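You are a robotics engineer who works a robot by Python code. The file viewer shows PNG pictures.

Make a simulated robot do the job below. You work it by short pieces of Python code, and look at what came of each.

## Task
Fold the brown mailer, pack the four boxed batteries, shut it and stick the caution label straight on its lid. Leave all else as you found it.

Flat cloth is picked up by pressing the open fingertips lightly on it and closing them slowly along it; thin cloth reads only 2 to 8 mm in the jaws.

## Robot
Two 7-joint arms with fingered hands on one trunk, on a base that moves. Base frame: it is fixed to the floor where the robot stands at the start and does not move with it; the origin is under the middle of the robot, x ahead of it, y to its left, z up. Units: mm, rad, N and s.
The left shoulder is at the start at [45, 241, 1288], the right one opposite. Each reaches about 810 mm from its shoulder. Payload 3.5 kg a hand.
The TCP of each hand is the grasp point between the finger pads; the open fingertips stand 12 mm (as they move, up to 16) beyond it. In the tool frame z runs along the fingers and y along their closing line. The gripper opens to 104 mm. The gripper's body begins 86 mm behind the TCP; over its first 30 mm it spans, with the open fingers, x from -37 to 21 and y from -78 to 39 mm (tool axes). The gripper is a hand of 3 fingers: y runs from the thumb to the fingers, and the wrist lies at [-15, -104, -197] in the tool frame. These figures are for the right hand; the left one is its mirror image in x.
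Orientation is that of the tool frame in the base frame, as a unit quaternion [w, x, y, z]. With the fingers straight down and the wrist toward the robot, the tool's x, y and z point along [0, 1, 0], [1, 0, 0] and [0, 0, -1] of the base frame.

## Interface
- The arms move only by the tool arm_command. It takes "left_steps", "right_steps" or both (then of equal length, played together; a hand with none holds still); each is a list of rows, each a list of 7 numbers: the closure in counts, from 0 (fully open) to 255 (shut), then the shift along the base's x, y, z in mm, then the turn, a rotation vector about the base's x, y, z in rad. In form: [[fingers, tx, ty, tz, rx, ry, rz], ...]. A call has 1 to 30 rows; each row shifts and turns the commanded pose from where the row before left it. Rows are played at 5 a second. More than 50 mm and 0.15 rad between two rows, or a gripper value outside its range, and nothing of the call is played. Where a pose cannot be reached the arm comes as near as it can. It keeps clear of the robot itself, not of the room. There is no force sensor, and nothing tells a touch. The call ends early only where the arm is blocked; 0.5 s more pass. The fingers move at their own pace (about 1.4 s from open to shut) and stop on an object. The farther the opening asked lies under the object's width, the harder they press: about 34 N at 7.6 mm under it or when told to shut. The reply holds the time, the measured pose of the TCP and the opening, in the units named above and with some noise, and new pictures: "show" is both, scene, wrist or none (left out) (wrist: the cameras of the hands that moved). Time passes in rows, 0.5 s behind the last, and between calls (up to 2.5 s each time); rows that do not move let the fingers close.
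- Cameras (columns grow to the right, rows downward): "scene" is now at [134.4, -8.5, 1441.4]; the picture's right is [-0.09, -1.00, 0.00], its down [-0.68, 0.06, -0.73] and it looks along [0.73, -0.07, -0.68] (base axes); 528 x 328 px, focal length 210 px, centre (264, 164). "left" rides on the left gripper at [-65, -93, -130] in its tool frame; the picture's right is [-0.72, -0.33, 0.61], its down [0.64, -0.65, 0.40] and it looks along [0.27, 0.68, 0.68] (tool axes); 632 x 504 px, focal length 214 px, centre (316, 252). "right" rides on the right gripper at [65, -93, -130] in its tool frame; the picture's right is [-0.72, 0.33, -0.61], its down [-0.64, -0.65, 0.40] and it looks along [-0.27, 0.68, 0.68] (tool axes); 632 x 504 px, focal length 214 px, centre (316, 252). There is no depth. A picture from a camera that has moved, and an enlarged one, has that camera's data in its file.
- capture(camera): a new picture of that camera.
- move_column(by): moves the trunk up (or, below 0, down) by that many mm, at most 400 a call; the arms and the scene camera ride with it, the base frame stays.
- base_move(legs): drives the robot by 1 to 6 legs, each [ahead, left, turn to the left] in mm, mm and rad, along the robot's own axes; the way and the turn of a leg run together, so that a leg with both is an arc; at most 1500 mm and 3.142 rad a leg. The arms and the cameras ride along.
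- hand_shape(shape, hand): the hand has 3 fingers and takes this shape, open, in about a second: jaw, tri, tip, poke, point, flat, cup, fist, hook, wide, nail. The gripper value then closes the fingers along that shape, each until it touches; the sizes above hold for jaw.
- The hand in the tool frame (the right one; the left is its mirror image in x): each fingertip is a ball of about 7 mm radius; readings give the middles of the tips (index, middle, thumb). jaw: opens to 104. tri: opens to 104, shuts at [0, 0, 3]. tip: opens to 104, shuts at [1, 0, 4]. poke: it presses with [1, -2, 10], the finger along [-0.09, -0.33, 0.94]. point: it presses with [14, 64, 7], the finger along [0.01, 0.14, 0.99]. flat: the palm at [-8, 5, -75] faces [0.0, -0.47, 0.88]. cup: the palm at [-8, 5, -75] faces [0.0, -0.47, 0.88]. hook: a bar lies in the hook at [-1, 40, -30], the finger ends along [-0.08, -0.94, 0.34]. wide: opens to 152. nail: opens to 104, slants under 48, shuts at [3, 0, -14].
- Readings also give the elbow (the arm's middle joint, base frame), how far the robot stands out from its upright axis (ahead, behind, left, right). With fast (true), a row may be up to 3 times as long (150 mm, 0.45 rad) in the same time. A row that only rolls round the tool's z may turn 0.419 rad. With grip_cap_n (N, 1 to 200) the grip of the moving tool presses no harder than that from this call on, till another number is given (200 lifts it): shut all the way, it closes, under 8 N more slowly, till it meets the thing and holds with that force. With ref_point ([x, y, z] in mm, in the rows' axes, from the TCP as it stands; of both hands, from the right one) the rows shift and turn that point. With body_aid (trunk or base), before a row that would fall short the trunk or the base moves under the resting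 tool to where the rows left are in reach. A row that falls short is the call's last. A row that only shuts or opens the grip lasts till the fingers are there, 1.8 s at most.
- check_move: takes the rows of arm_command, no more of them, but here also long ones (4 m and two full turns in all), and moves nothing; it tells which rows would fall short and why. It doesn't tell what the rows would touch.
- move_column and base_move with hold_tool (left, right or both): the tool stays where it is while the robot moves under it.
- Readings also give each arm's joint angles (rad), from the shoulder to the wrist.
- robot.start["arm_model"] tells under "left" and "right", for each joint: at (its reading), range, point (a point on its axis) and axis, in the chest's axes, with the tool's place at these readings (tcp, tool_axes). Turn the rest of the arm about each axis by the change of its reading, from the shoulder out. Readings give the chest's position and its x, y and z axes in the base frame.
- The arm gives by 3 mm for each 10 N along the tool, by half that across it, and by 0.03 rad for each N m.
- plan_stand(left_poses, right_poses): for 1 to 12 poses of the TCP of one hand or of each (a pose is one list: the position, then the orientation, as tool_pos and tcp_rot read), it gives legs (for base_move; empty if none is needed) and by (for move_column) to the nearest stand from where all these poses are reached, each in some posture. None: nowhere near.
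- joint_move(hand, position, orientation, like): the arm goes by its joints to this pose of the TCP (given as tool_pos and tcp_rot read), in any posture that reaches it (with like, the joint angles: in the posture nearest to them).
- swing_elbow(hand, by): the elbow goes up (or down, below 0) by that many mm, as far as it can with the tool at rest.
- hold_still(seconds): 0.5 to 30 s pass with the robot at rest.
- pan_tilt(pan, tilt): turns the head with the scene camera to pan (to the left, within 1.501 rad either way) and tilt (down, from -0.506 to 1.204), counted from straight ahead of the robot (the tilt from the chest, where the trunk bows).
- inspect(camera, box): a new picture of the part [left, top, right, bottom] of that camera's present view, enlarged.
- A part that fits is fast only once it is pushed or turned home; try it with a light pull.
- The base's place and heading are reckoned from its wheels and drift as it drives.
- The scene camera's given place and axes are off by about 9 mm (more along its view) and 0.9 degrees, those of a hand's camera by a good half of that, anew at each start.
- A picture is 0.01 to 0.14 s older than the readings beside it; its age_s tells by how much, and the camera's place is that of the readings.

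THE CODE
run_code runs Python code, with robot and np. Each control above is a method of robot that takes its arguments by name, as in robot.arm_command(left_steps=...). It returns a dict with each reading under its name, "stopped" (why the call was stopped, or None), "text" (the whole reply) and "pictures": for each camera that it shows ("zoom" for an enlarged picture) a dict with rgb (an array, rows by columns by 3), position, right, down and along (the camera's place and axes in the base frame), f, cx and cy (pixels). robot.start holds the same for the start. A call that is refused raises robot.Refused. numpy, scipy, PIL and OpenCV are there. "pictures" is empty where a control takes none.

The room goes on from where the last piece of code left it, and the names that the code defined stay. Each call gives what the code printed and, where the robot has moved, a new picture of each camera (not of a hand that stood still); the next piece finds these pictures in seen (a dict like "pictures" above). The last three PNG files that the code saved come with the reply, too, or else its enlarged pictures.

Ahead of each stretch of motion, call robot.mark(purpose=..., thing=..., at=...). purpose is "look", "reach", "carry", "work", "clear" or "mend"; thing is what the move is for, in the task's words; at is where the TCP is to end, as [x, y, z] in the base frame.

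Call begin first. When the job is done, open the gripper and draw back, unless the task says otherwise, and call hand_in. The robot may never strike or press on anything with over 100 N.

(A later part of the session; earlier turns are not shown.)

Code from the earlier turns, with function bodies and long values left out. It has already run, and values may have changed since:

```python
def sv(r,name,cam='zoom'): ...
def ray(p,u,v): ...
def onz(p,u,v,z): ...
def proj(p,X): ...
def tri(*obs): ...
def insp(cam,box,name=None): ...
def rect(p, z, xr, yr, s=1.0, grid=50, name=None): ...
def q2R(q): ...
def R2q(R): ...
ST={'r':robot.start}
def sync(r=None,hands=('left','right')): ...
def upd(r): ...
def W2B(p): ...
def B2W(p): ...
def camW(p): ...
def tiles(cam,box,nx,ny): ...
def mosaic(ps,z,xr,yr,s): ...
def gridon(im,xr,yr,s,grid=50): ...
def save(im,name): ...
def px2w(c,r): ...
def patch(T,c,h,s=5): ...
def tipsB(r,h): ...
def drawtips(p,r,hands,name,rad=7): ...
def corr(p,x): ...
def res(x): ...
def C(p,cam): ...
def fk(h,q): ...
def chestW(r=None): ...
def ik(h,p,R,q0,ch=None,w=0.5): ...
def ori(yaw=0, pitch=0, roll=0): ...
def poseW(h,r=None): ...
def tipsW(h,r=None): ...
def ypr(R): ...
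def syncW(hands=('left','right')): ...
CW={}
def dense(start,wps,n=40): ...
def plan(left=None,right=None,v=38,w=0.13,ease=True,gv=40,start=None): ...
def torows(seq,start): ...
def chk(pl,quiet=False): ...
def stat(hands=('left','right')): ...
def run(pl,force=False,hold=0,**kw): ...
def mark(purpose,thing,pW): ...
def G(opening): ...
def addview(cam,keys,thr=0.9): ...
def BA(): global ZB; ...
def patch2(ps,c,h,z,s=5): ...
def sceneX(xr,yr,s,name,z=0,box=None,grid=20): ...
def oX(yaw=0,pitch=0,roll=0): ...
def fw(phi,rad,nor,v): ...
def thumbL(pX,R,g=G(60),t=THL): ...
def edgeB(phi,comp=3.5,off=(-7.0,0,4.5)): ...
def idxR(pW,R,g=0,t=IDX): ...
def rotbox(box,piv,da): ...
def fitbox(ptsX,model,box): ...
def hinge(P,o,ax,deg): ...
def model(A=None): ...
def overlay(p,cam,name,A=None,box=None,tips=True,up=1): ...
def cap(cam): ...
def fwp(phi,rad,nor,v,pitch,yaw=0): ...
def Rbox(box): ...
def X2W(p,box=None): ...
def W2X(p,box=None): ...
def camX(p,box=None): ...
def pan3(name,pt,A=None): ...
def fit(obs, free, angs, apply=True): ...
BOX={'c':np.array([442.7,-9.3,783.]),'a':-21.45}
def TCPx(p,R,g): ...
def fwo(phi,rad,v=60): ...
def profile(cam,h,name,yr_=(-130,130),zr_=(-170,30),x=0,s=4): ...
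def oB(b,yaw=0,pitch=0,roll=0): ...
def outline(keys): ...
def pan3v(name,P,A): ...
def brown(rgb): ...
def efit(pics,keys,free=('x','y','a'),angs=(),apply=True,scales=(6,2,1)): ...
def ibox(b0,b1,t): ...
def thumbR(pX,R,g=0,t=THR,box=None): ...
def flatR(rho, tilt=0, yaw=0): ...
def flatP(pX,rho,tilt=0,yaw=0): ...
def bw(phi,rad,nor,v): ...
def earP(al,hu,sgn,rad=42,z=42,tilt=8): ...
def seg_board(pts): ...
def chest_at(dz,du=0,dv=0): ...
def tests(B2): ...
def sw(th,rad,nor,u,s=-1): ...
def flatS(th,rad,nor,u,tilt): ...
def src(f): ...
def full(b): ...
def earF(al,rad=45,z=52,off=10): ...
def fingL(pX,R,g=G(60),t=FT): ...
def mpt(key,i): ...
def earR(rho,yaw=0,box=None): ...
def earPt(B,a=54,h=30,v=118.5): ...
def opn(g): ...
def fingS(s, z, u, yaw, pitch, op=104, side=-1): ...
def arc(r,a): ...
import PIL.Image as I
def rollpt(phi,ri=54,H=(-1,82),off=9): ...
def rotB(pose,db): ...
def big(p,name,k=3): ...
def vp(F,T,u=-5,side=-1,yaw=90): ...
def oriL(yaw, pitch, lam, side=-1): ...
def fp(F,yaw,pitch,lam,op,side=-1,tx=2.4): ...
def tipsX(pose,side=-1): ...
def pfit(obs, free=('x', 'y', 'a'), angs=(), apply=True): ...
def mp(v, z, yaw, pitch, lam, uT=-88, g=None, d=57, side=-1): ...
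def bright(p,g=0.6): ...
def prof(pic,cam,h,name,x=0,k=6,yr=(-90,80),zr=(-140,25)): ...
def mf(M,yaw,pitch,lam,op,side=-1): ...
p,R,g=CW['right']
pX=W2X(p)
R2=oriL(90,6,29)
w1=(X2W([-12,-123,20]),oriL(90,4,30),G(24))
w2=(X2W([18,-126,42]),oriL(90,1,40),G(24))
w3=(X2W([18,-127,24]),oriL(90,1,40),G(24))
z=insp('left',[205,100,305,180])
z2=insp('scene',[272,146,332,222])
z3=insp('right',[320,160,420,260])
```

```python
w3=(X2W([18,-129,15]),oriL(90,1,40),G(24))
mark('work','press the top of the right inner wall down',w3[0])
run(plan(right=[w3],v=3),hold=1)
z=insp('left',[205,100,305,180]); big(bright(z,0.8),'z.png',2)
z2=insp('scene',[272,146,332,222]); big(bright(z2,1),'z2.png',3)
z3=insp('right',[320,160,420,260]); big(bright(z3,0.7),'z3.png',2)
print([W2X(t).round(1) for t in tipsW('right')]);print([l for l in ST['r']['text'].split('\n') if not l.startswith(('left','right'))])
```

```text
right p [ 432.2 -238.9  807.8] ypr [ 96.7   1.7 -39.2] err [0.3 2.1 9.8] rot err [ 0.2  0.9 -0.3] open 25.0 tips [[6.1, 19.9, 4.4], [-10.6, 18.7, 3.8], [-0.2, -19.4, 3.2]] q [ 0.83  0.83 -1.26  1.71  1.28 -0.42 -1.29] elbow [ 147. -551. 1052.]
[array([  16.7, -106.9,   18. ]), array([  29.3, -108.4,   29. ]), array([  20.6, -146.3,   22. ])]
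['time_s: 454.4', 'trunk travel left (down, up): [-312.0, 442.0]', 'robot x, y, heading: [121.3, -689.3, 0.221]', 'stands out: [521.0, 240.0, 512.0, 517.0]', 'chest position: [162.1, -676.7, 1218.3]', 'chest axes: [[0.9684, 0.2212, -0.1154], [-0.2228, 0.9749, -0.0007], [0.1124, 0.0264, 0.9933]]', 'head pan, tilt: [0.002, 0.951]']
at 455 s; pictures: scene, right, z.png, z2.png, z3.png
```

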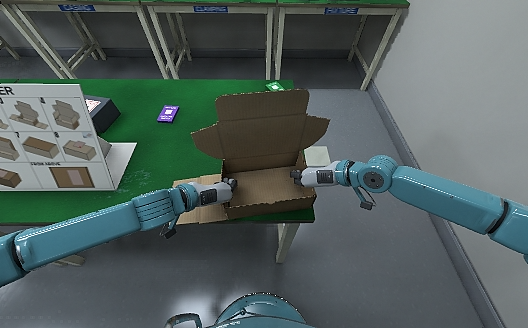

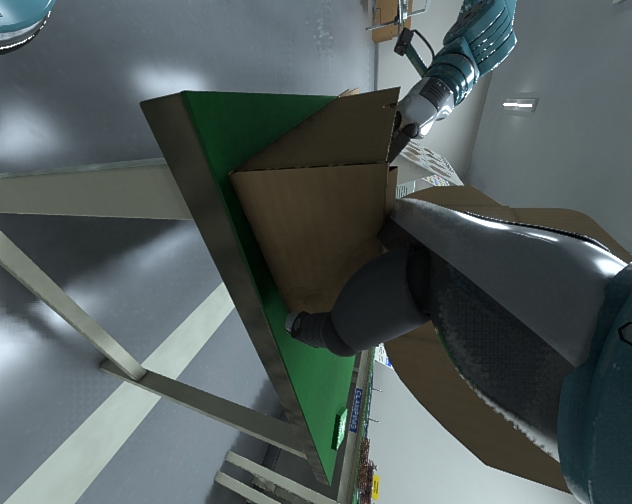

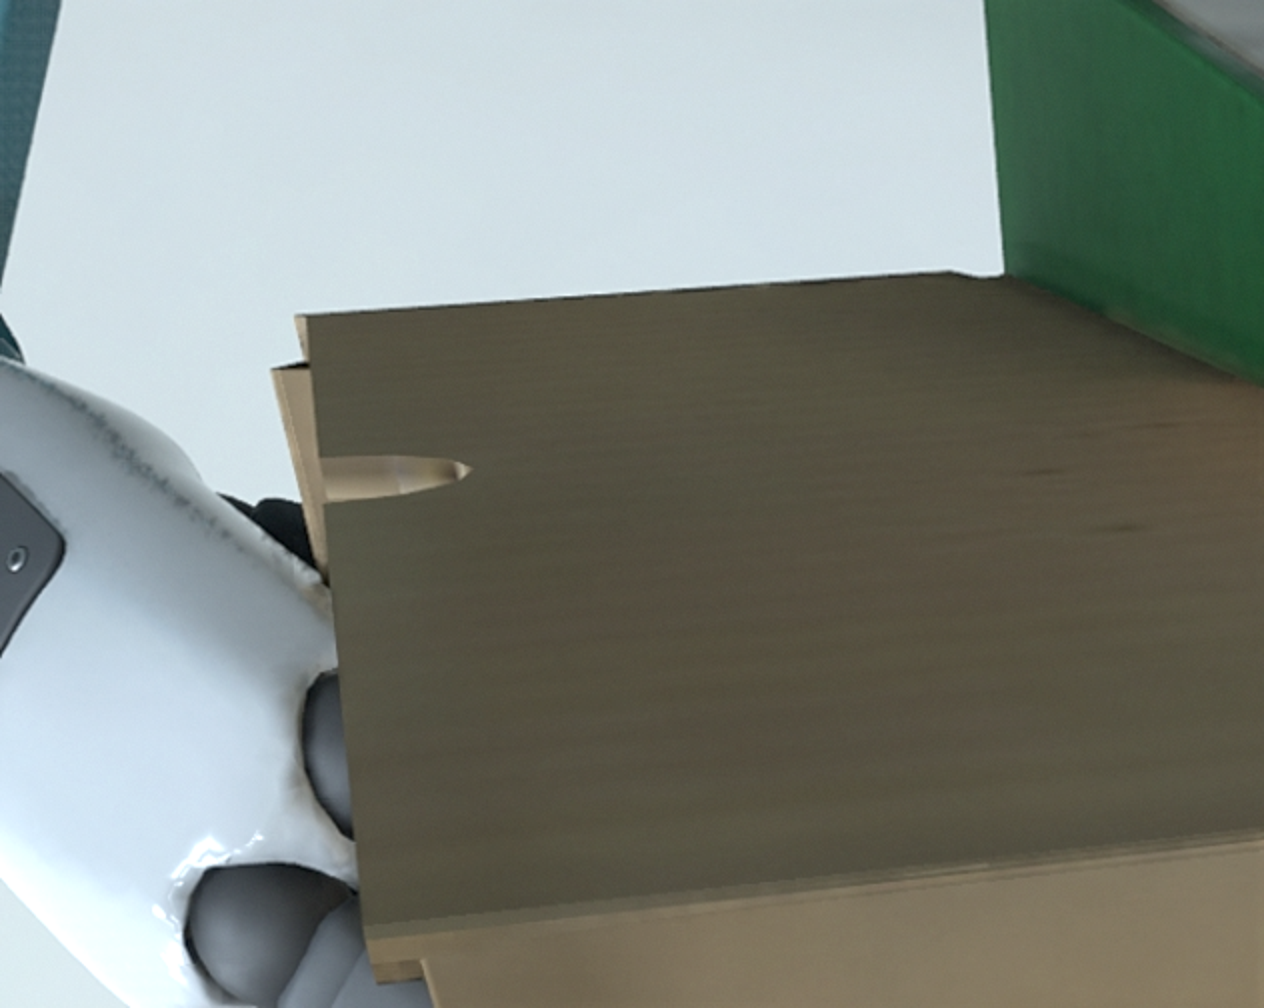

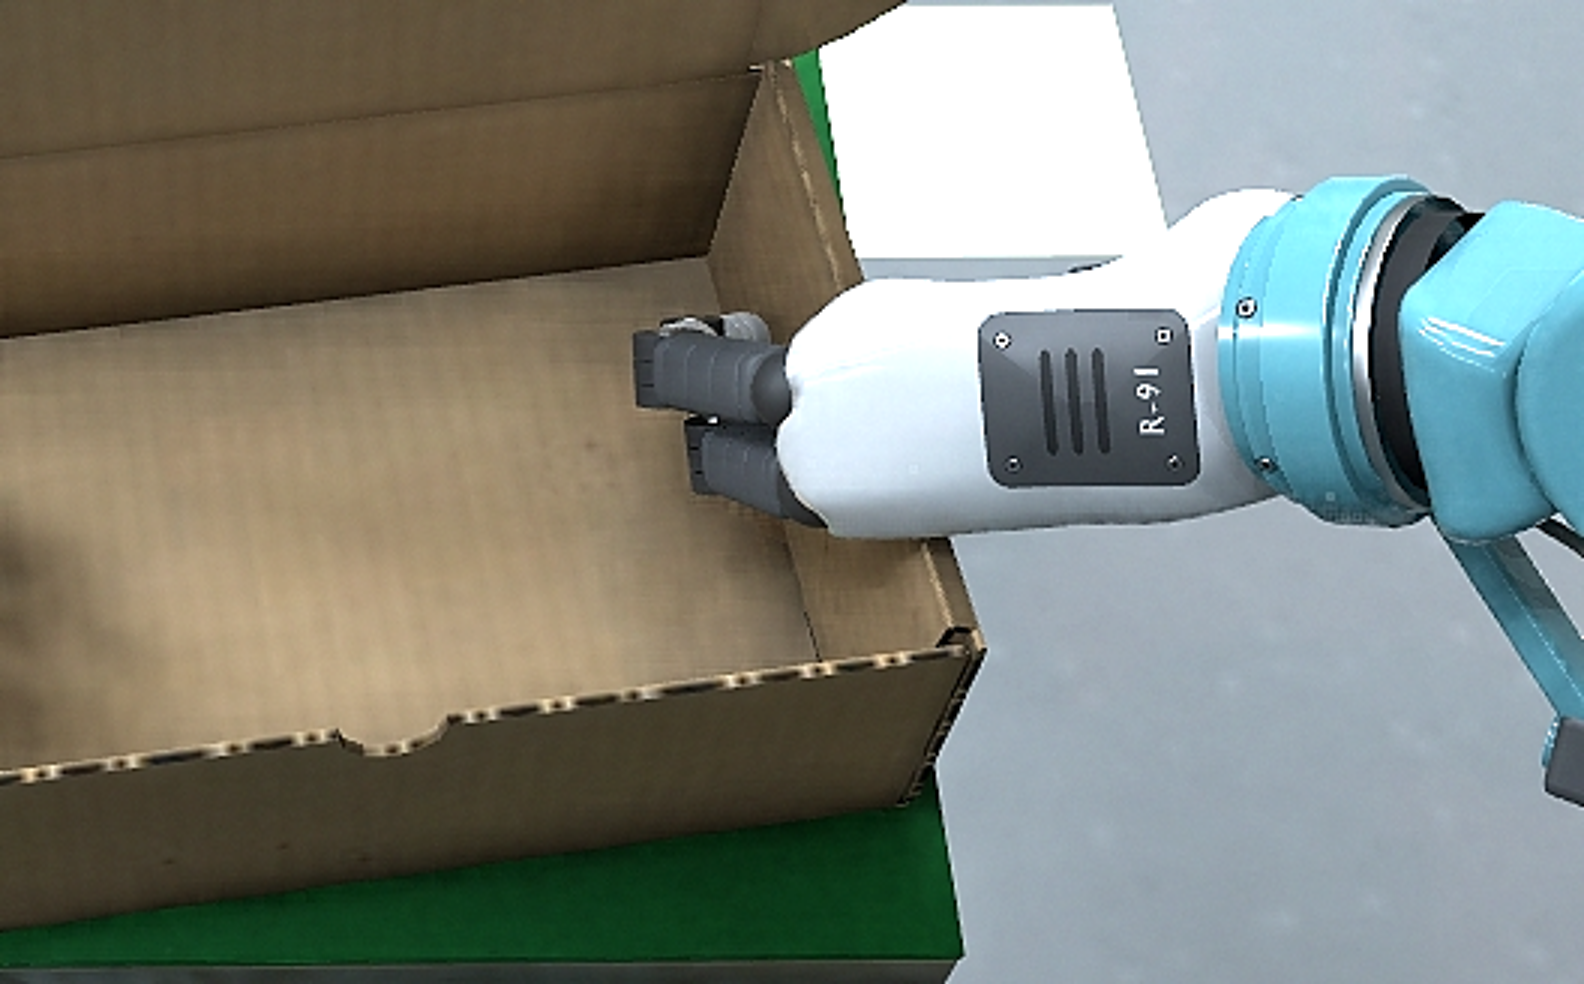

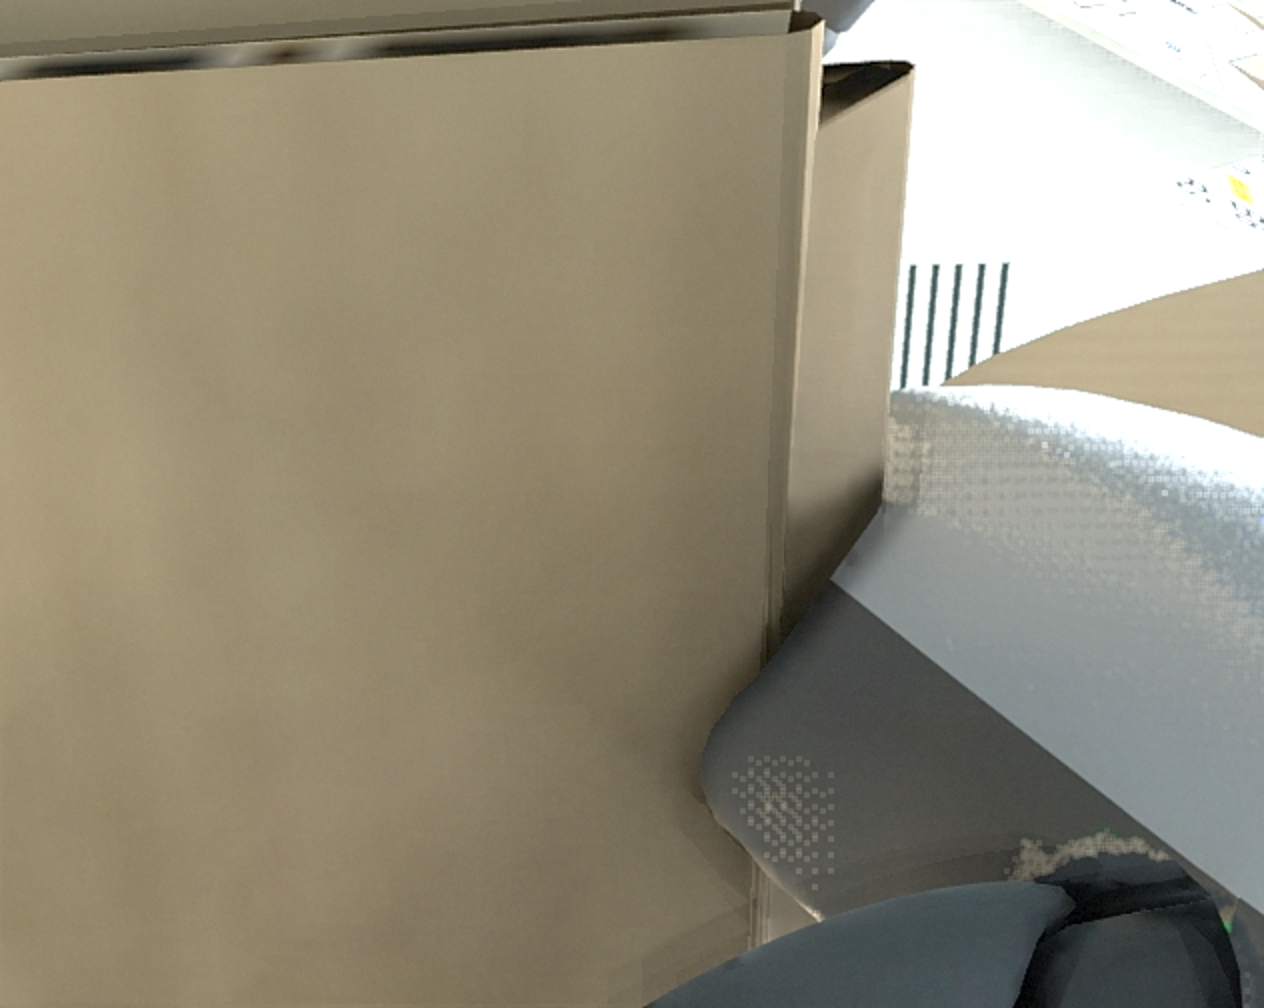

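```python
w4=(X2W([18,-121,15.5]),oriL(90,6,40),255)
mark('work','press the right inner wall into its slots',w4[0])
run(plan(right=[w4],v=2,gv=12,ease=False),hold=3)
z=insp('left',[205,100,305,180]); big(bright(z,0.8),'z.png',2)
z2=insp('scene',[272,146,332,222]); big(bright(z2,1),'z2.png',3)
z3=insp('right',[320,160,420,260]); big(bright(z3,0.7),'z3.png',2)
print([W2X(t).round(1) for t in tipsW('right')]);print([l for l in ST['r']['text'].split('\n') if not l.startswith(('left','right'))])
```

```text
right p [ 432.6 -236.5  806.9] ypr [ 92.5   7.5 -39.5] err [ 1.8 -3.5  8.4] rot err [-0.2  0.2 -0.8] open 14.5 tips [[9.9, 10.3, 2.3], [-9.8, 12.9, 3.2], [1.3, -5.9, 0.8]] q [ 0.82  0.84 -1.26  1.68  1.47 -0.34 -1.45] elbow [ 148. -550. 1053.]
[array([  13.3, -113.5,   16.9]), array([  29. , -112.4,   29. ]), array([  18.7, -130.4,   21.9])]
['time_s: 456.2', 'trunk travel left (down, up): [-312.0, 442.0]', 'robot x, y, heading: [121.3, -689.3, 0.221]', 'stands out: [521.0, 240.0, 512.0, 518.0]', 'chest position: [160.2, -678.3, 1218.1]', 'chest axes: [[0.9684, 0.2212, -0.1152], [-0.2227, 0.9749, -0.0003], [0.1122, 0.0259, 0.9933]]', 'head pan, tilt: [0.002, 0.951]']
at 456 s; pictures: scene, right, z.png, z2.png, z3.png
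```

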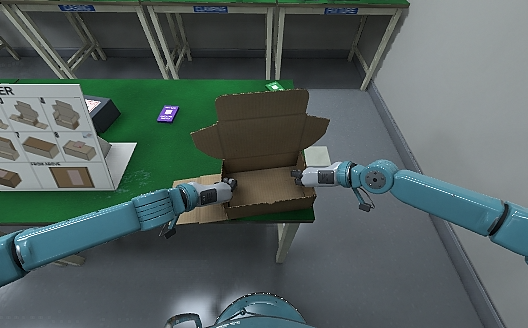

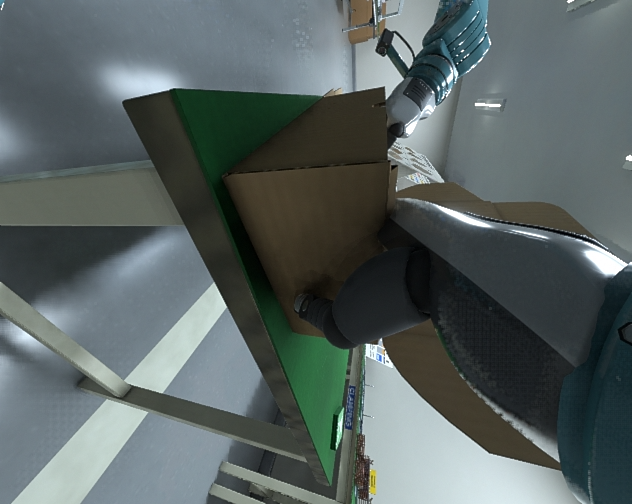

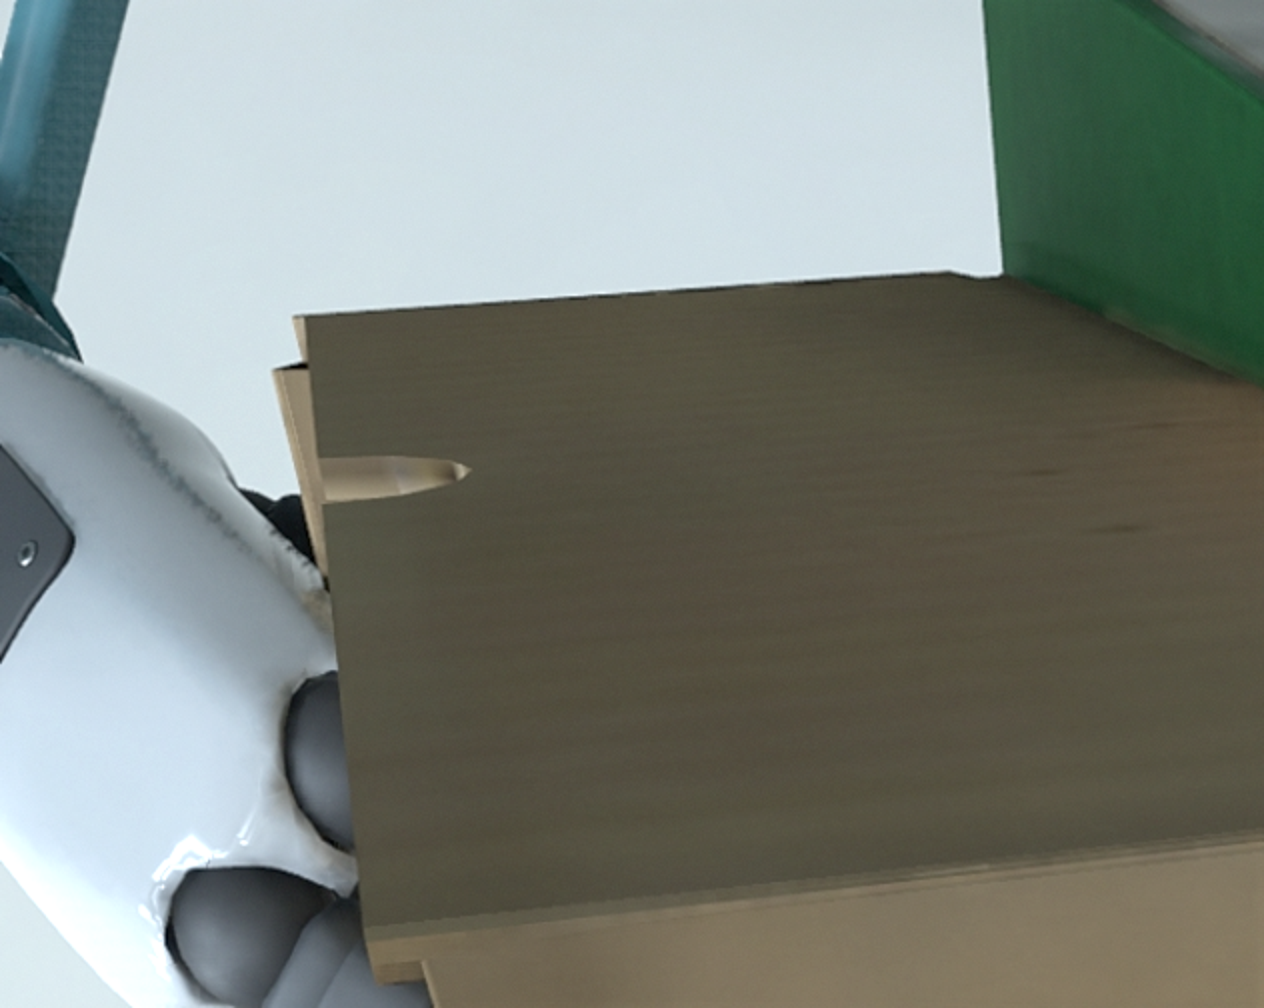

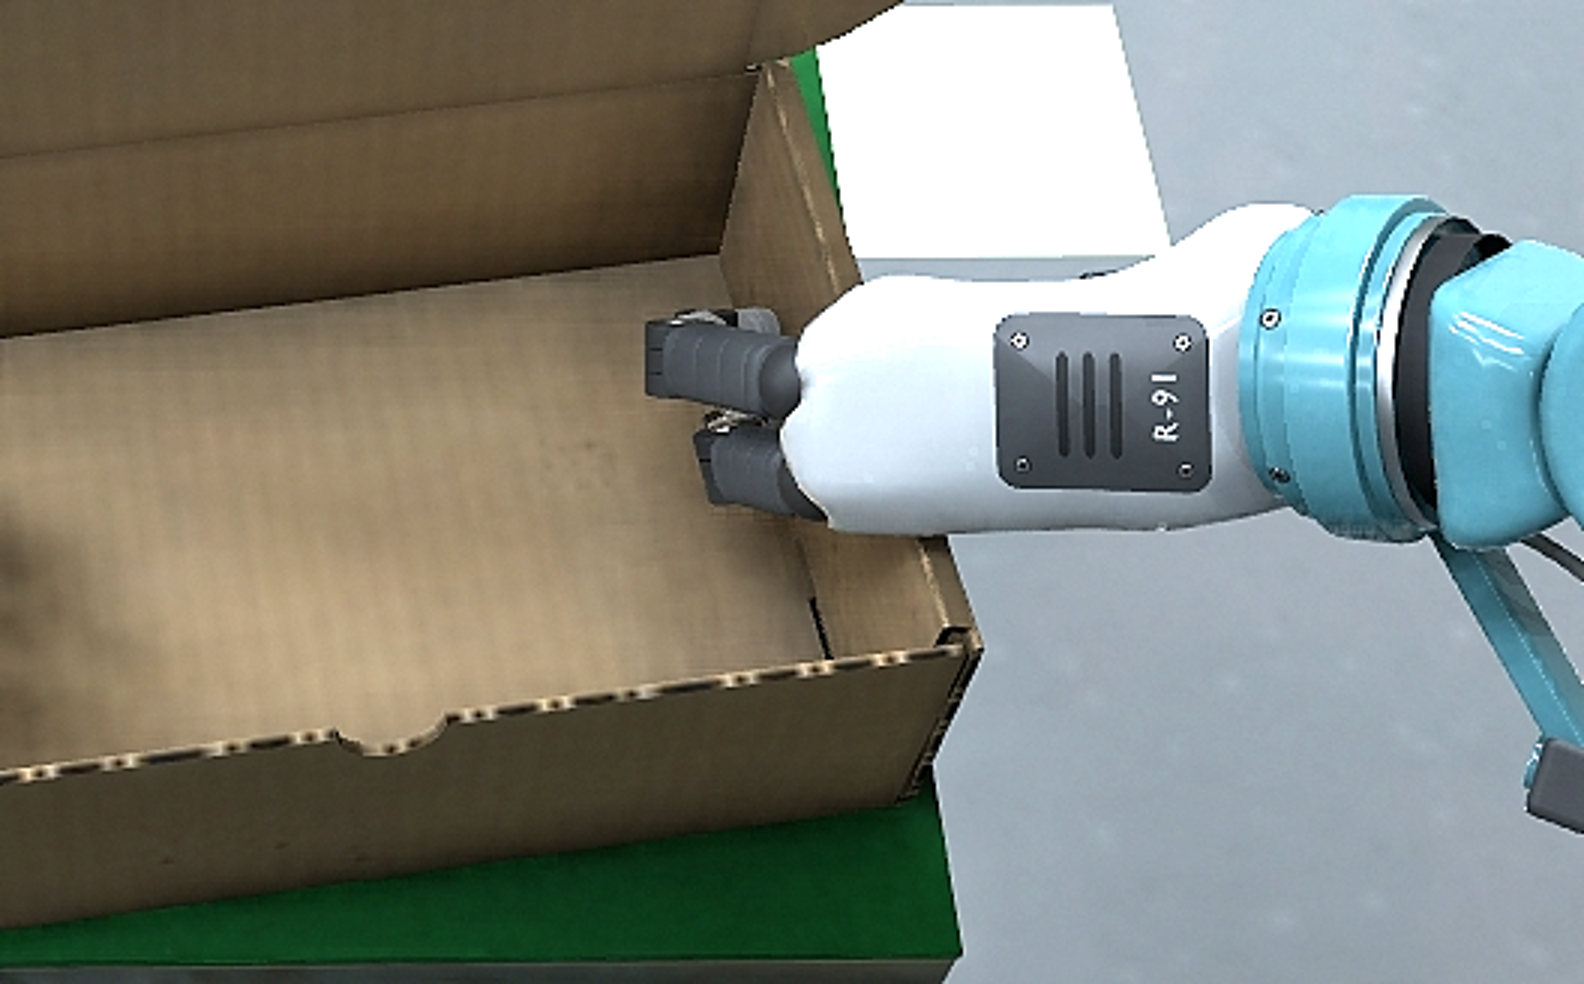

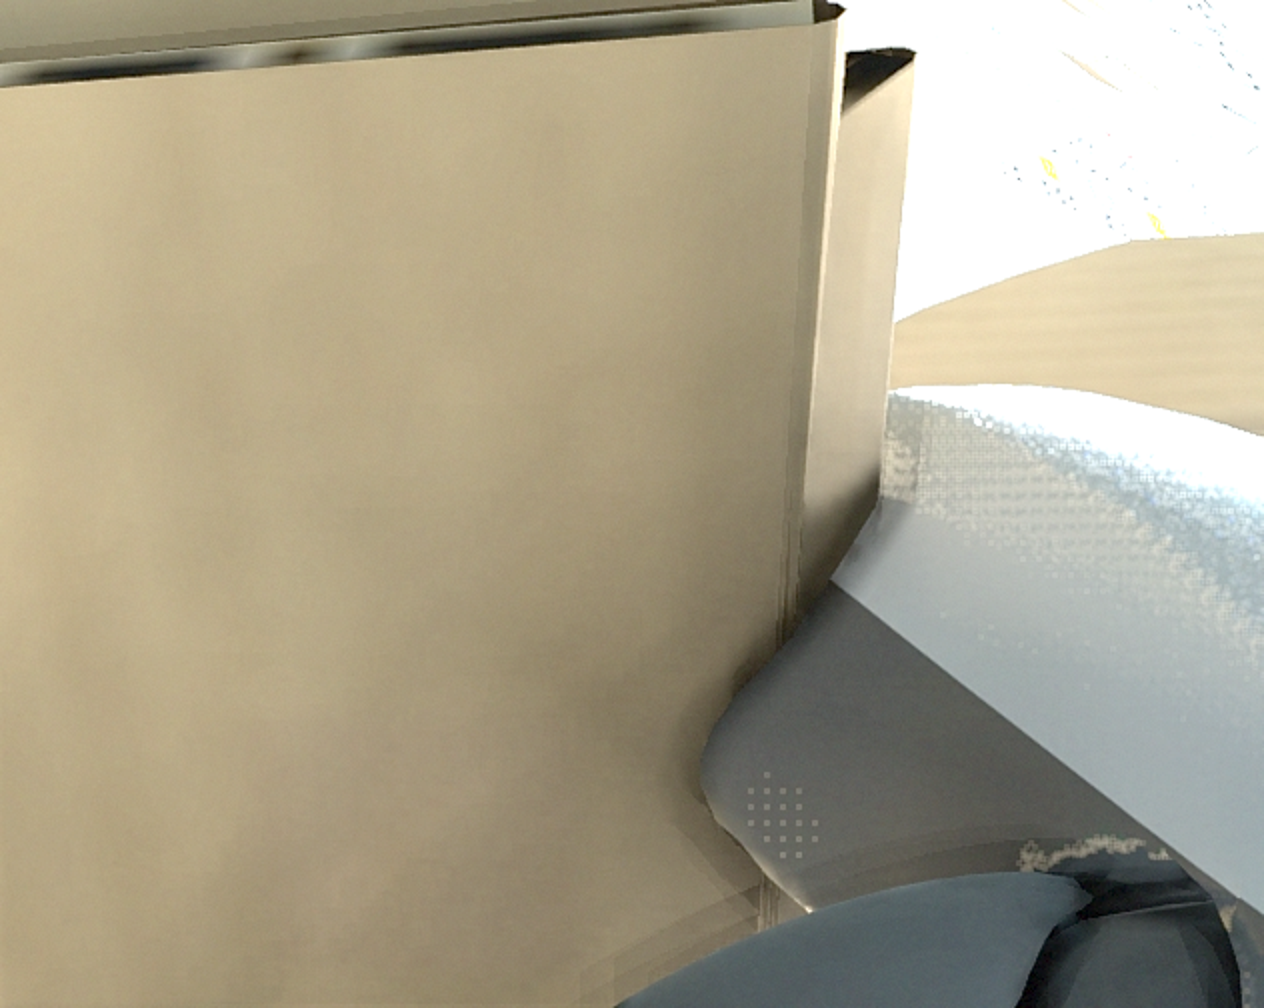

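```python
w4=(X2W([18,-123,7]),oriL(90,4,40),255)
mark('work','press the top of the right inner wall down',w4[0])
run(plan(right=[w4],v=2),hold=2,grip_cap_n=12)
z=insp('left',[205,100,305,180]); big(bright(z,0.8),'z.png',2)
z2=insp('scene',[285,180,325,215]); big(bright(z2,1),'z2.png',3)
z3=insp('right',[340,140,440,240]); big(bright(z3,0.7),'z3.png',2)
print([W2X(t).round(1) for t in tipsW('right')]);print([l for l in ST['r']['text'].split('\n') if not l.startswith(('left','right'))])
```

```text
right p [ 432.3 -236.1  804.9] ypr [ 93.9   5.6 -38.7] err [ 1.1 -1.1 14.9] rot err [ 0.2  1.2 -0.6] open 14.6 tips [[6.2, 12.4, 3.1], [-10.5, 14.6, 3.2], [0.7, -7.2, 0.3]] q [ 0.83  0.83 -1.27  1.68  1.42 -0.37 -1.4 ] elbow [ 148. -546. 1052.]
[array([  16.3, -111.4,   16.6]), array([  29.3, -110.1,   27.1]), array([  18.5, -131.4,   20.7])]
['time_s: 457.9', 'trunk travel left (down, up): [-312.0, 442.0]', 'robot x, y, heading: [121.3, -689.3, 0.221]', 'stands out: [521.0, 240.0, 512.0, 516.0]', 'chest position: [159.8, -677.1, 1218.1]', 'chest axes: [[0.9685, 0.2212, -0.1145], [-0.2228, 0.9749, -0.0006], [0.1115, 0.0261, 0.9934]]', 'head pan, tilt: [0.002, 0.951]']
at 458 s; pictures: scene, z.png, z2.png, z3.png
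```

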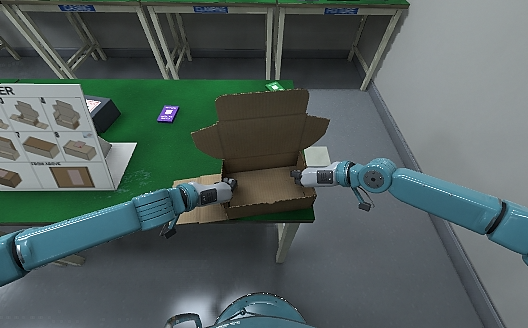

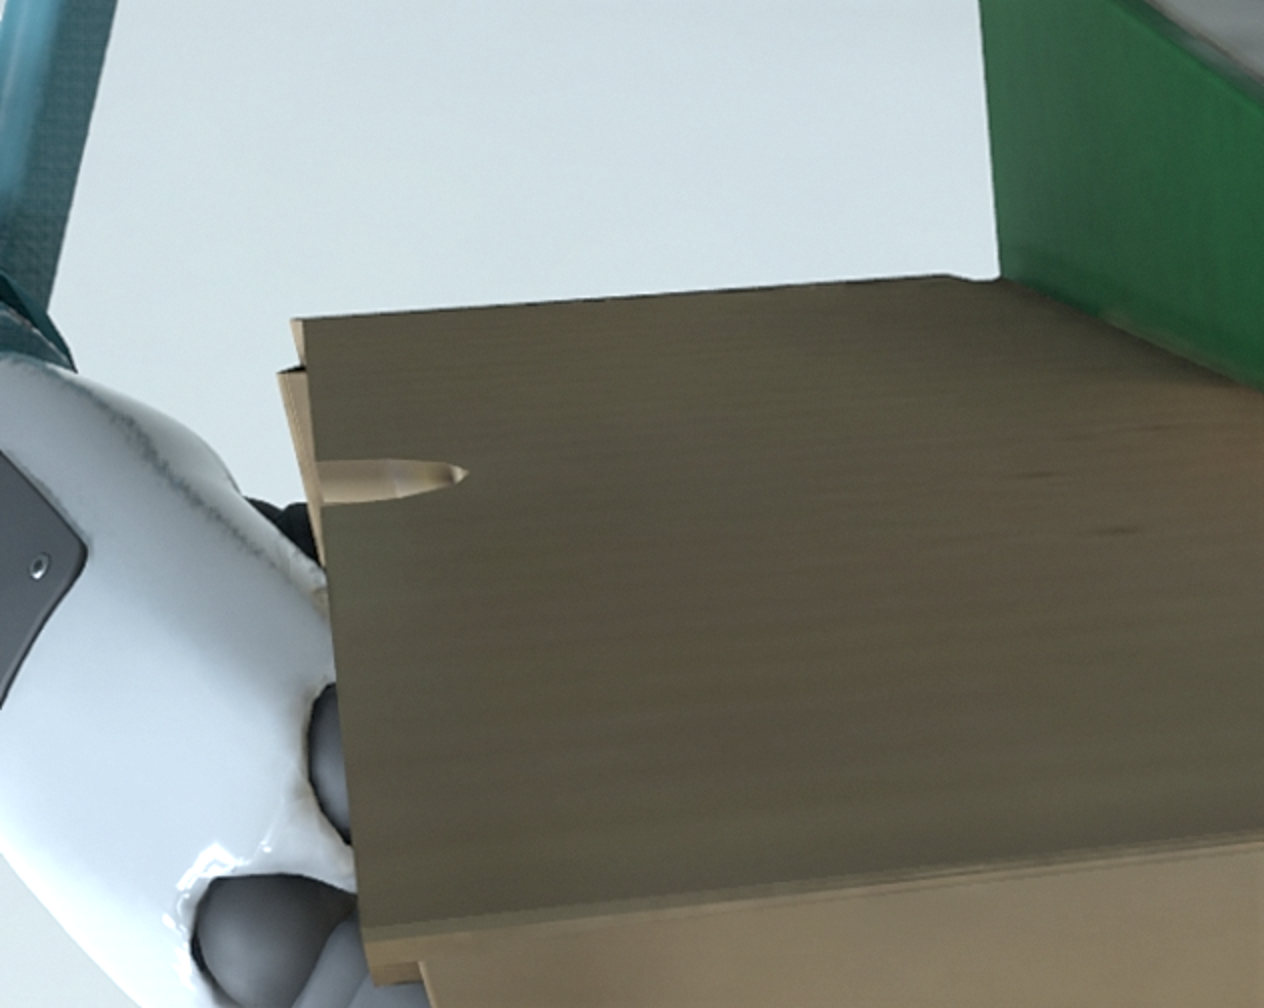

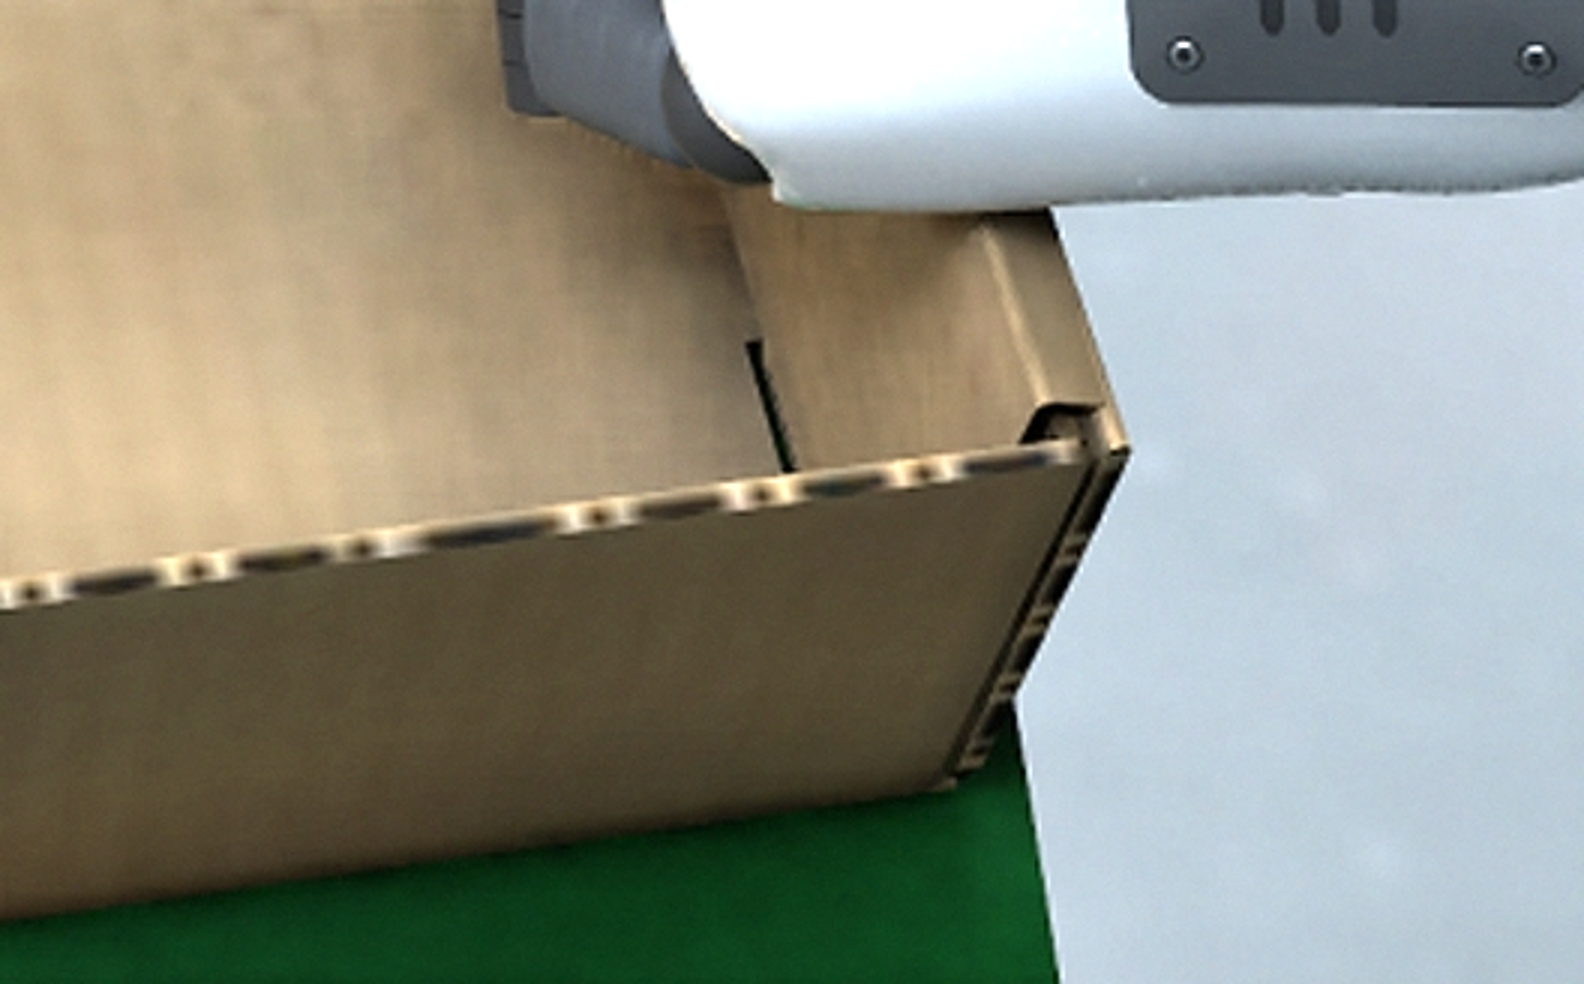

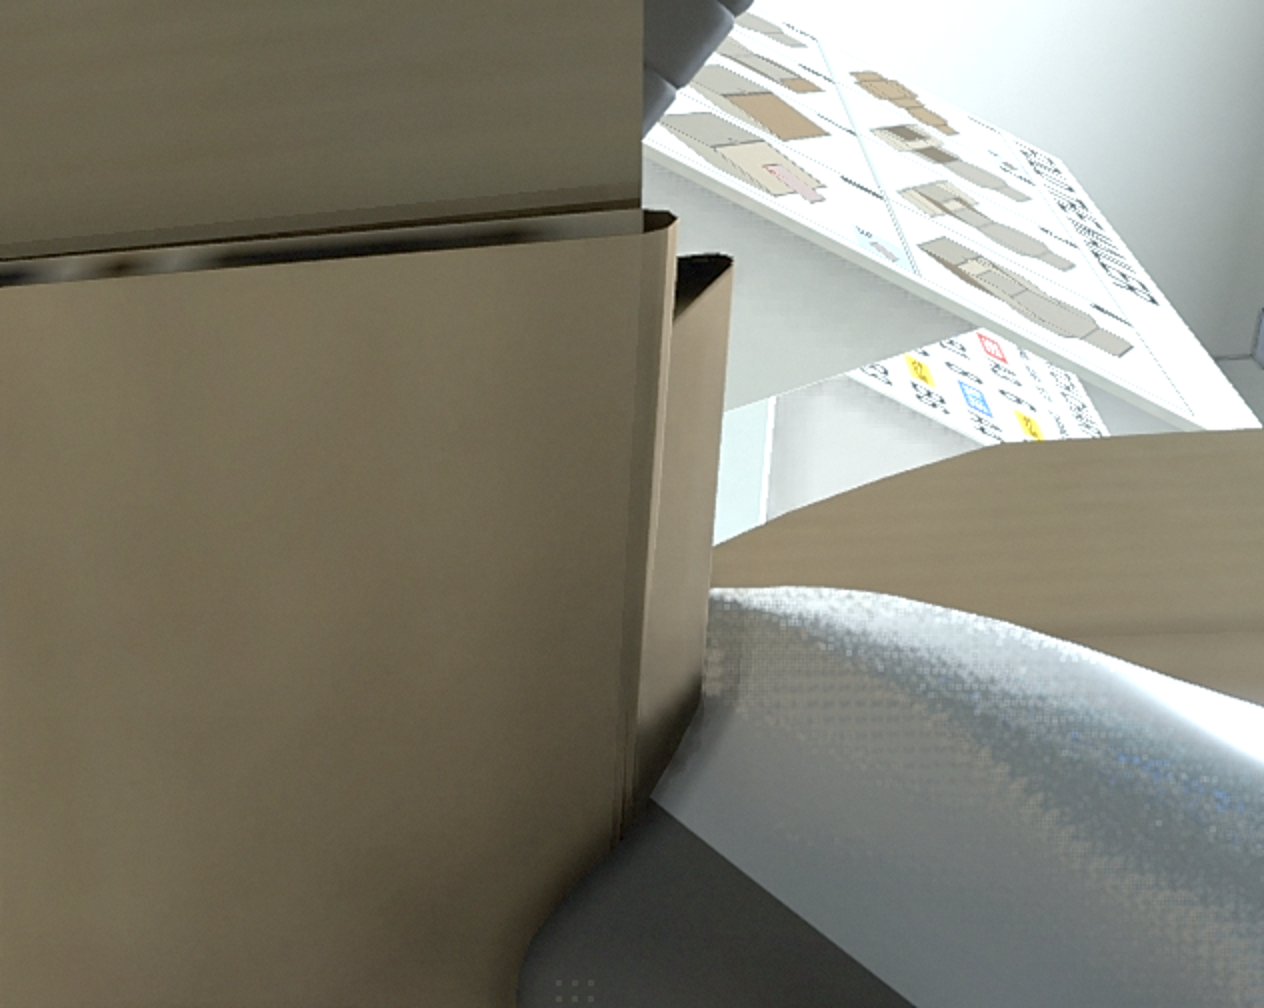

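```python
w4=(X2W([18,-122,3]),oriL(90,2,40),255)
mark('work','press the top of the right inner wall down',w4[0])
run(plan(right=[w4],v=2),hold=2)
z=insp('left',[215,115,265,155]); a=bright(z,0.8)['rgb']
w5=(X2W([18,-121,24]),oriL(90,3,40),255); w6=(X2W([18,-118,34]),oriL(90,3,40),G(28))
mark('clear','right inner wall of the mailer',w6[0])
run(plan(right=[w5,w6],v=8,gv=30),hold=1)
z=insp('left',[215,115,265,155]); b=bright(z,0.8)['rgb']
I.fromarray(np.hstack([a,b])).save('z.png')
z2=insp('scene',[272,146,332,222]); big(bright(z2,1),'z2.png',3)
print([W2X(t).round(1) for t in tipsW('right')]);print([l for l in ST['r']['text'].split('\n') if not l.startswith(('left','right'))])
```

```text
right p [ 431.3 -235.   803.8] ypr [ 95.4   3.7 -38.4] err [ 0.3 -1.  17.8] rot err [ 0.7  1.6 -0.4] open 14.4 tips [[6.2, 12.4, 3.1], [-10.6, 12.8, 3.5], [-0.3, -7.9, 1.1]] q [ 0.84  0.82 -1.27  1.68  1.36 -0.4  -1.35] elbow [ 148. -543. 1051.]
right p [ 430.5 -230.7  816.8] ypr [ 95.6   3.9 -39.8] err [ 0.1 -0.6 -0.2] rot err [-0.   0.1 -0. ] open 30.4 tips [[6.9, 21.9, 4.3], [-10.8, 20.7, 4.1], [-0.3, -21.8, 2.3]] q [ 0.83  0.84 -1.25  1.74  1.29 -0.4  -1.29] elbow [ 147. -549. 1052.]
[array([ 15.5, -96.4,  27.2]), array([ 28.9, -98.2,  38.7]), array([  19.7, -140.3,   31.1])]
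['time_s: 461.8', 'trunk travel left (down, up): [-312.0, 442.0]', 'robot x, y, heading: [121.3, -689.3, 0.221]', 'stands out: [519.0, 240.0, 512.0, 519.0]', 'chest position: [162.3, -677.6, 1218.5]', 'chest axes: [[0.9682, 0.2212, -0.1165], [-0.2227, 0.9749, 0.0002], [0.1136, 0.0258, 0.9932]]', 'head pan, tilt: [0.002, 0.951]']
at 462 s; pictures: scene, right, z.png, z2.png
```

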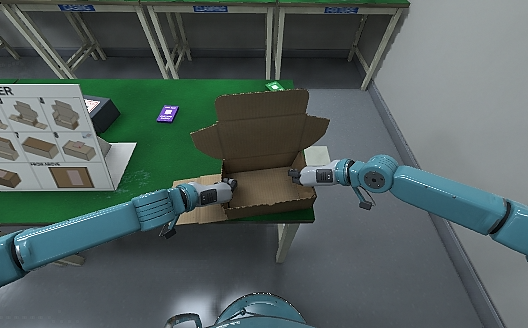

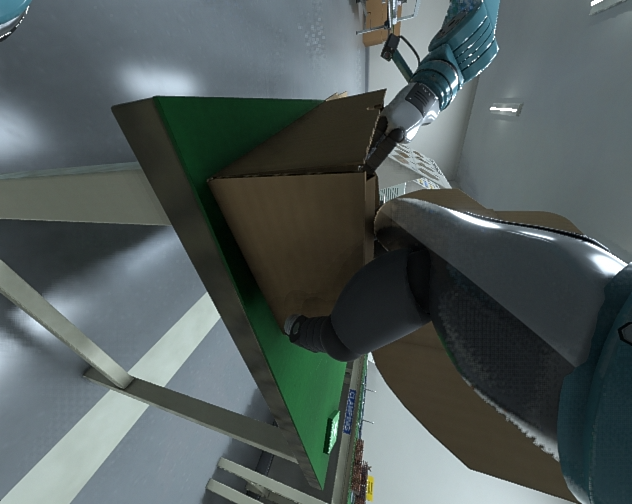

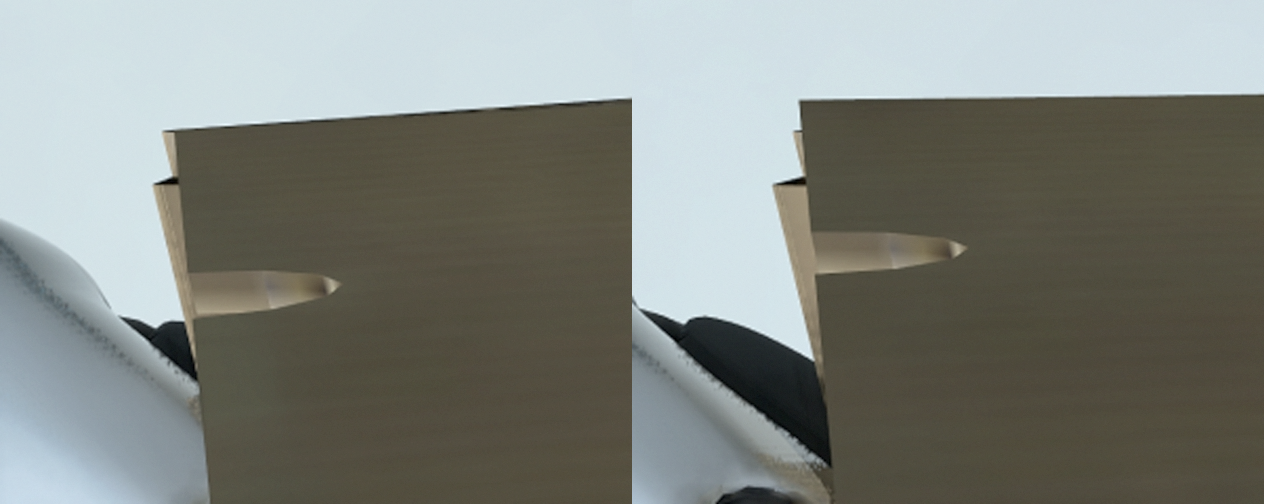

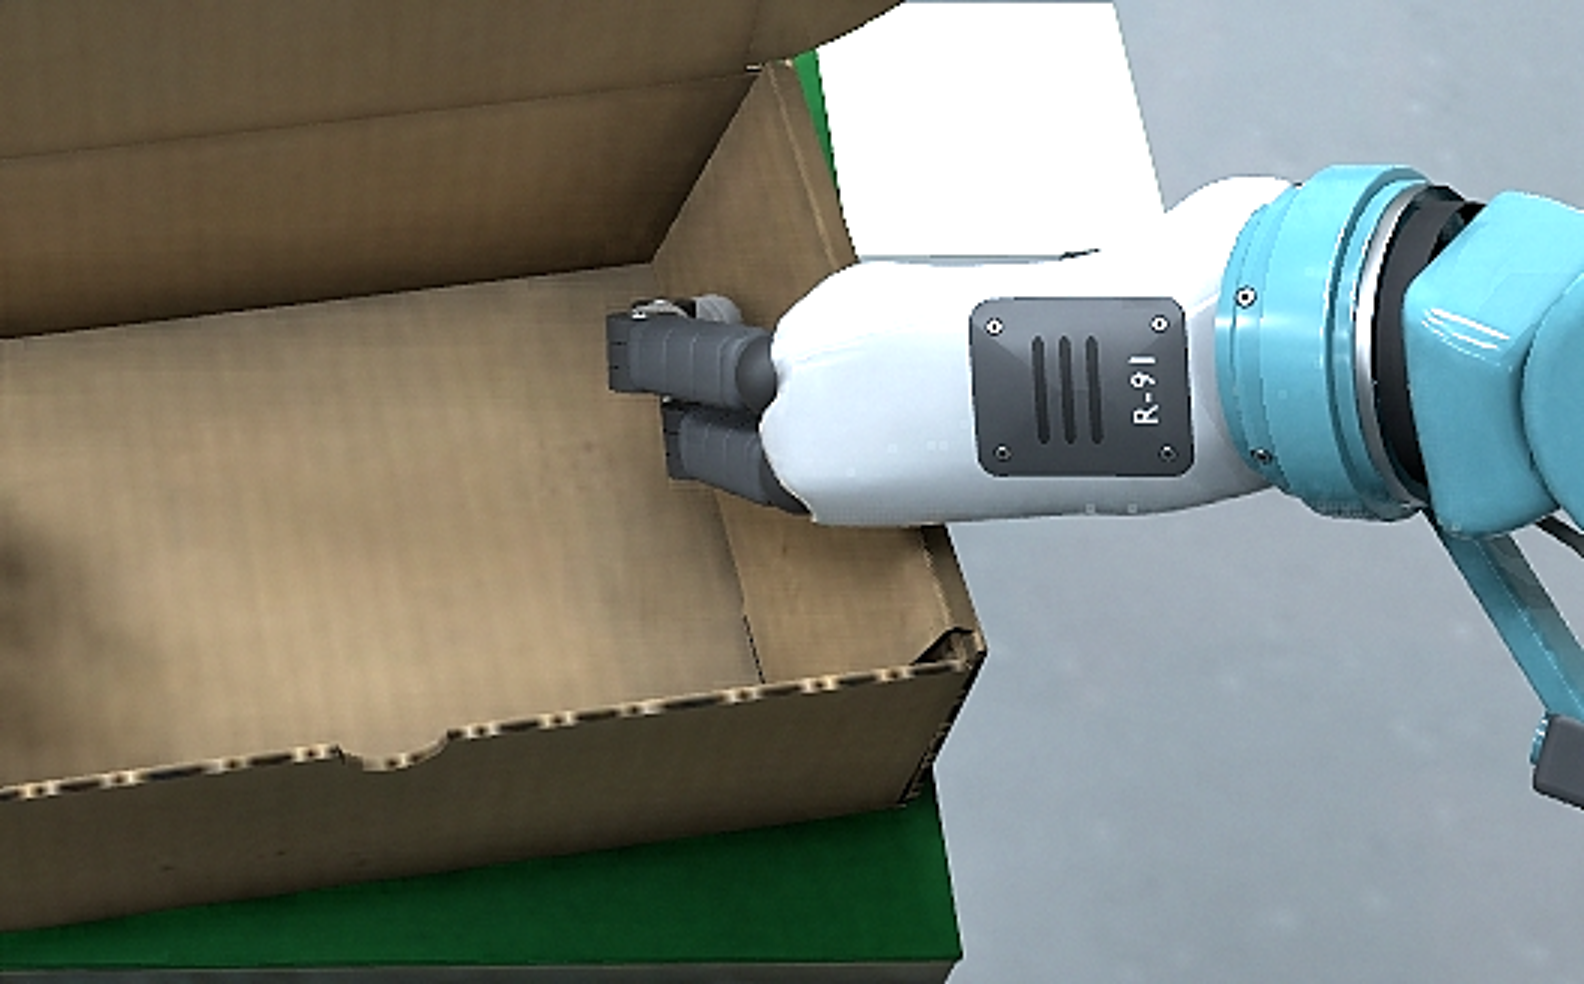

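```python
import inspect as _ins
ps=cap('scene'); pl_=cap('left'); pr=cap('right')
big(ps,'s.png',2); big(pl_,'l.png',2); big(pr,'r.png',2)
```

```text
at 462 s; pictures: s.png, l.png, r.png
```

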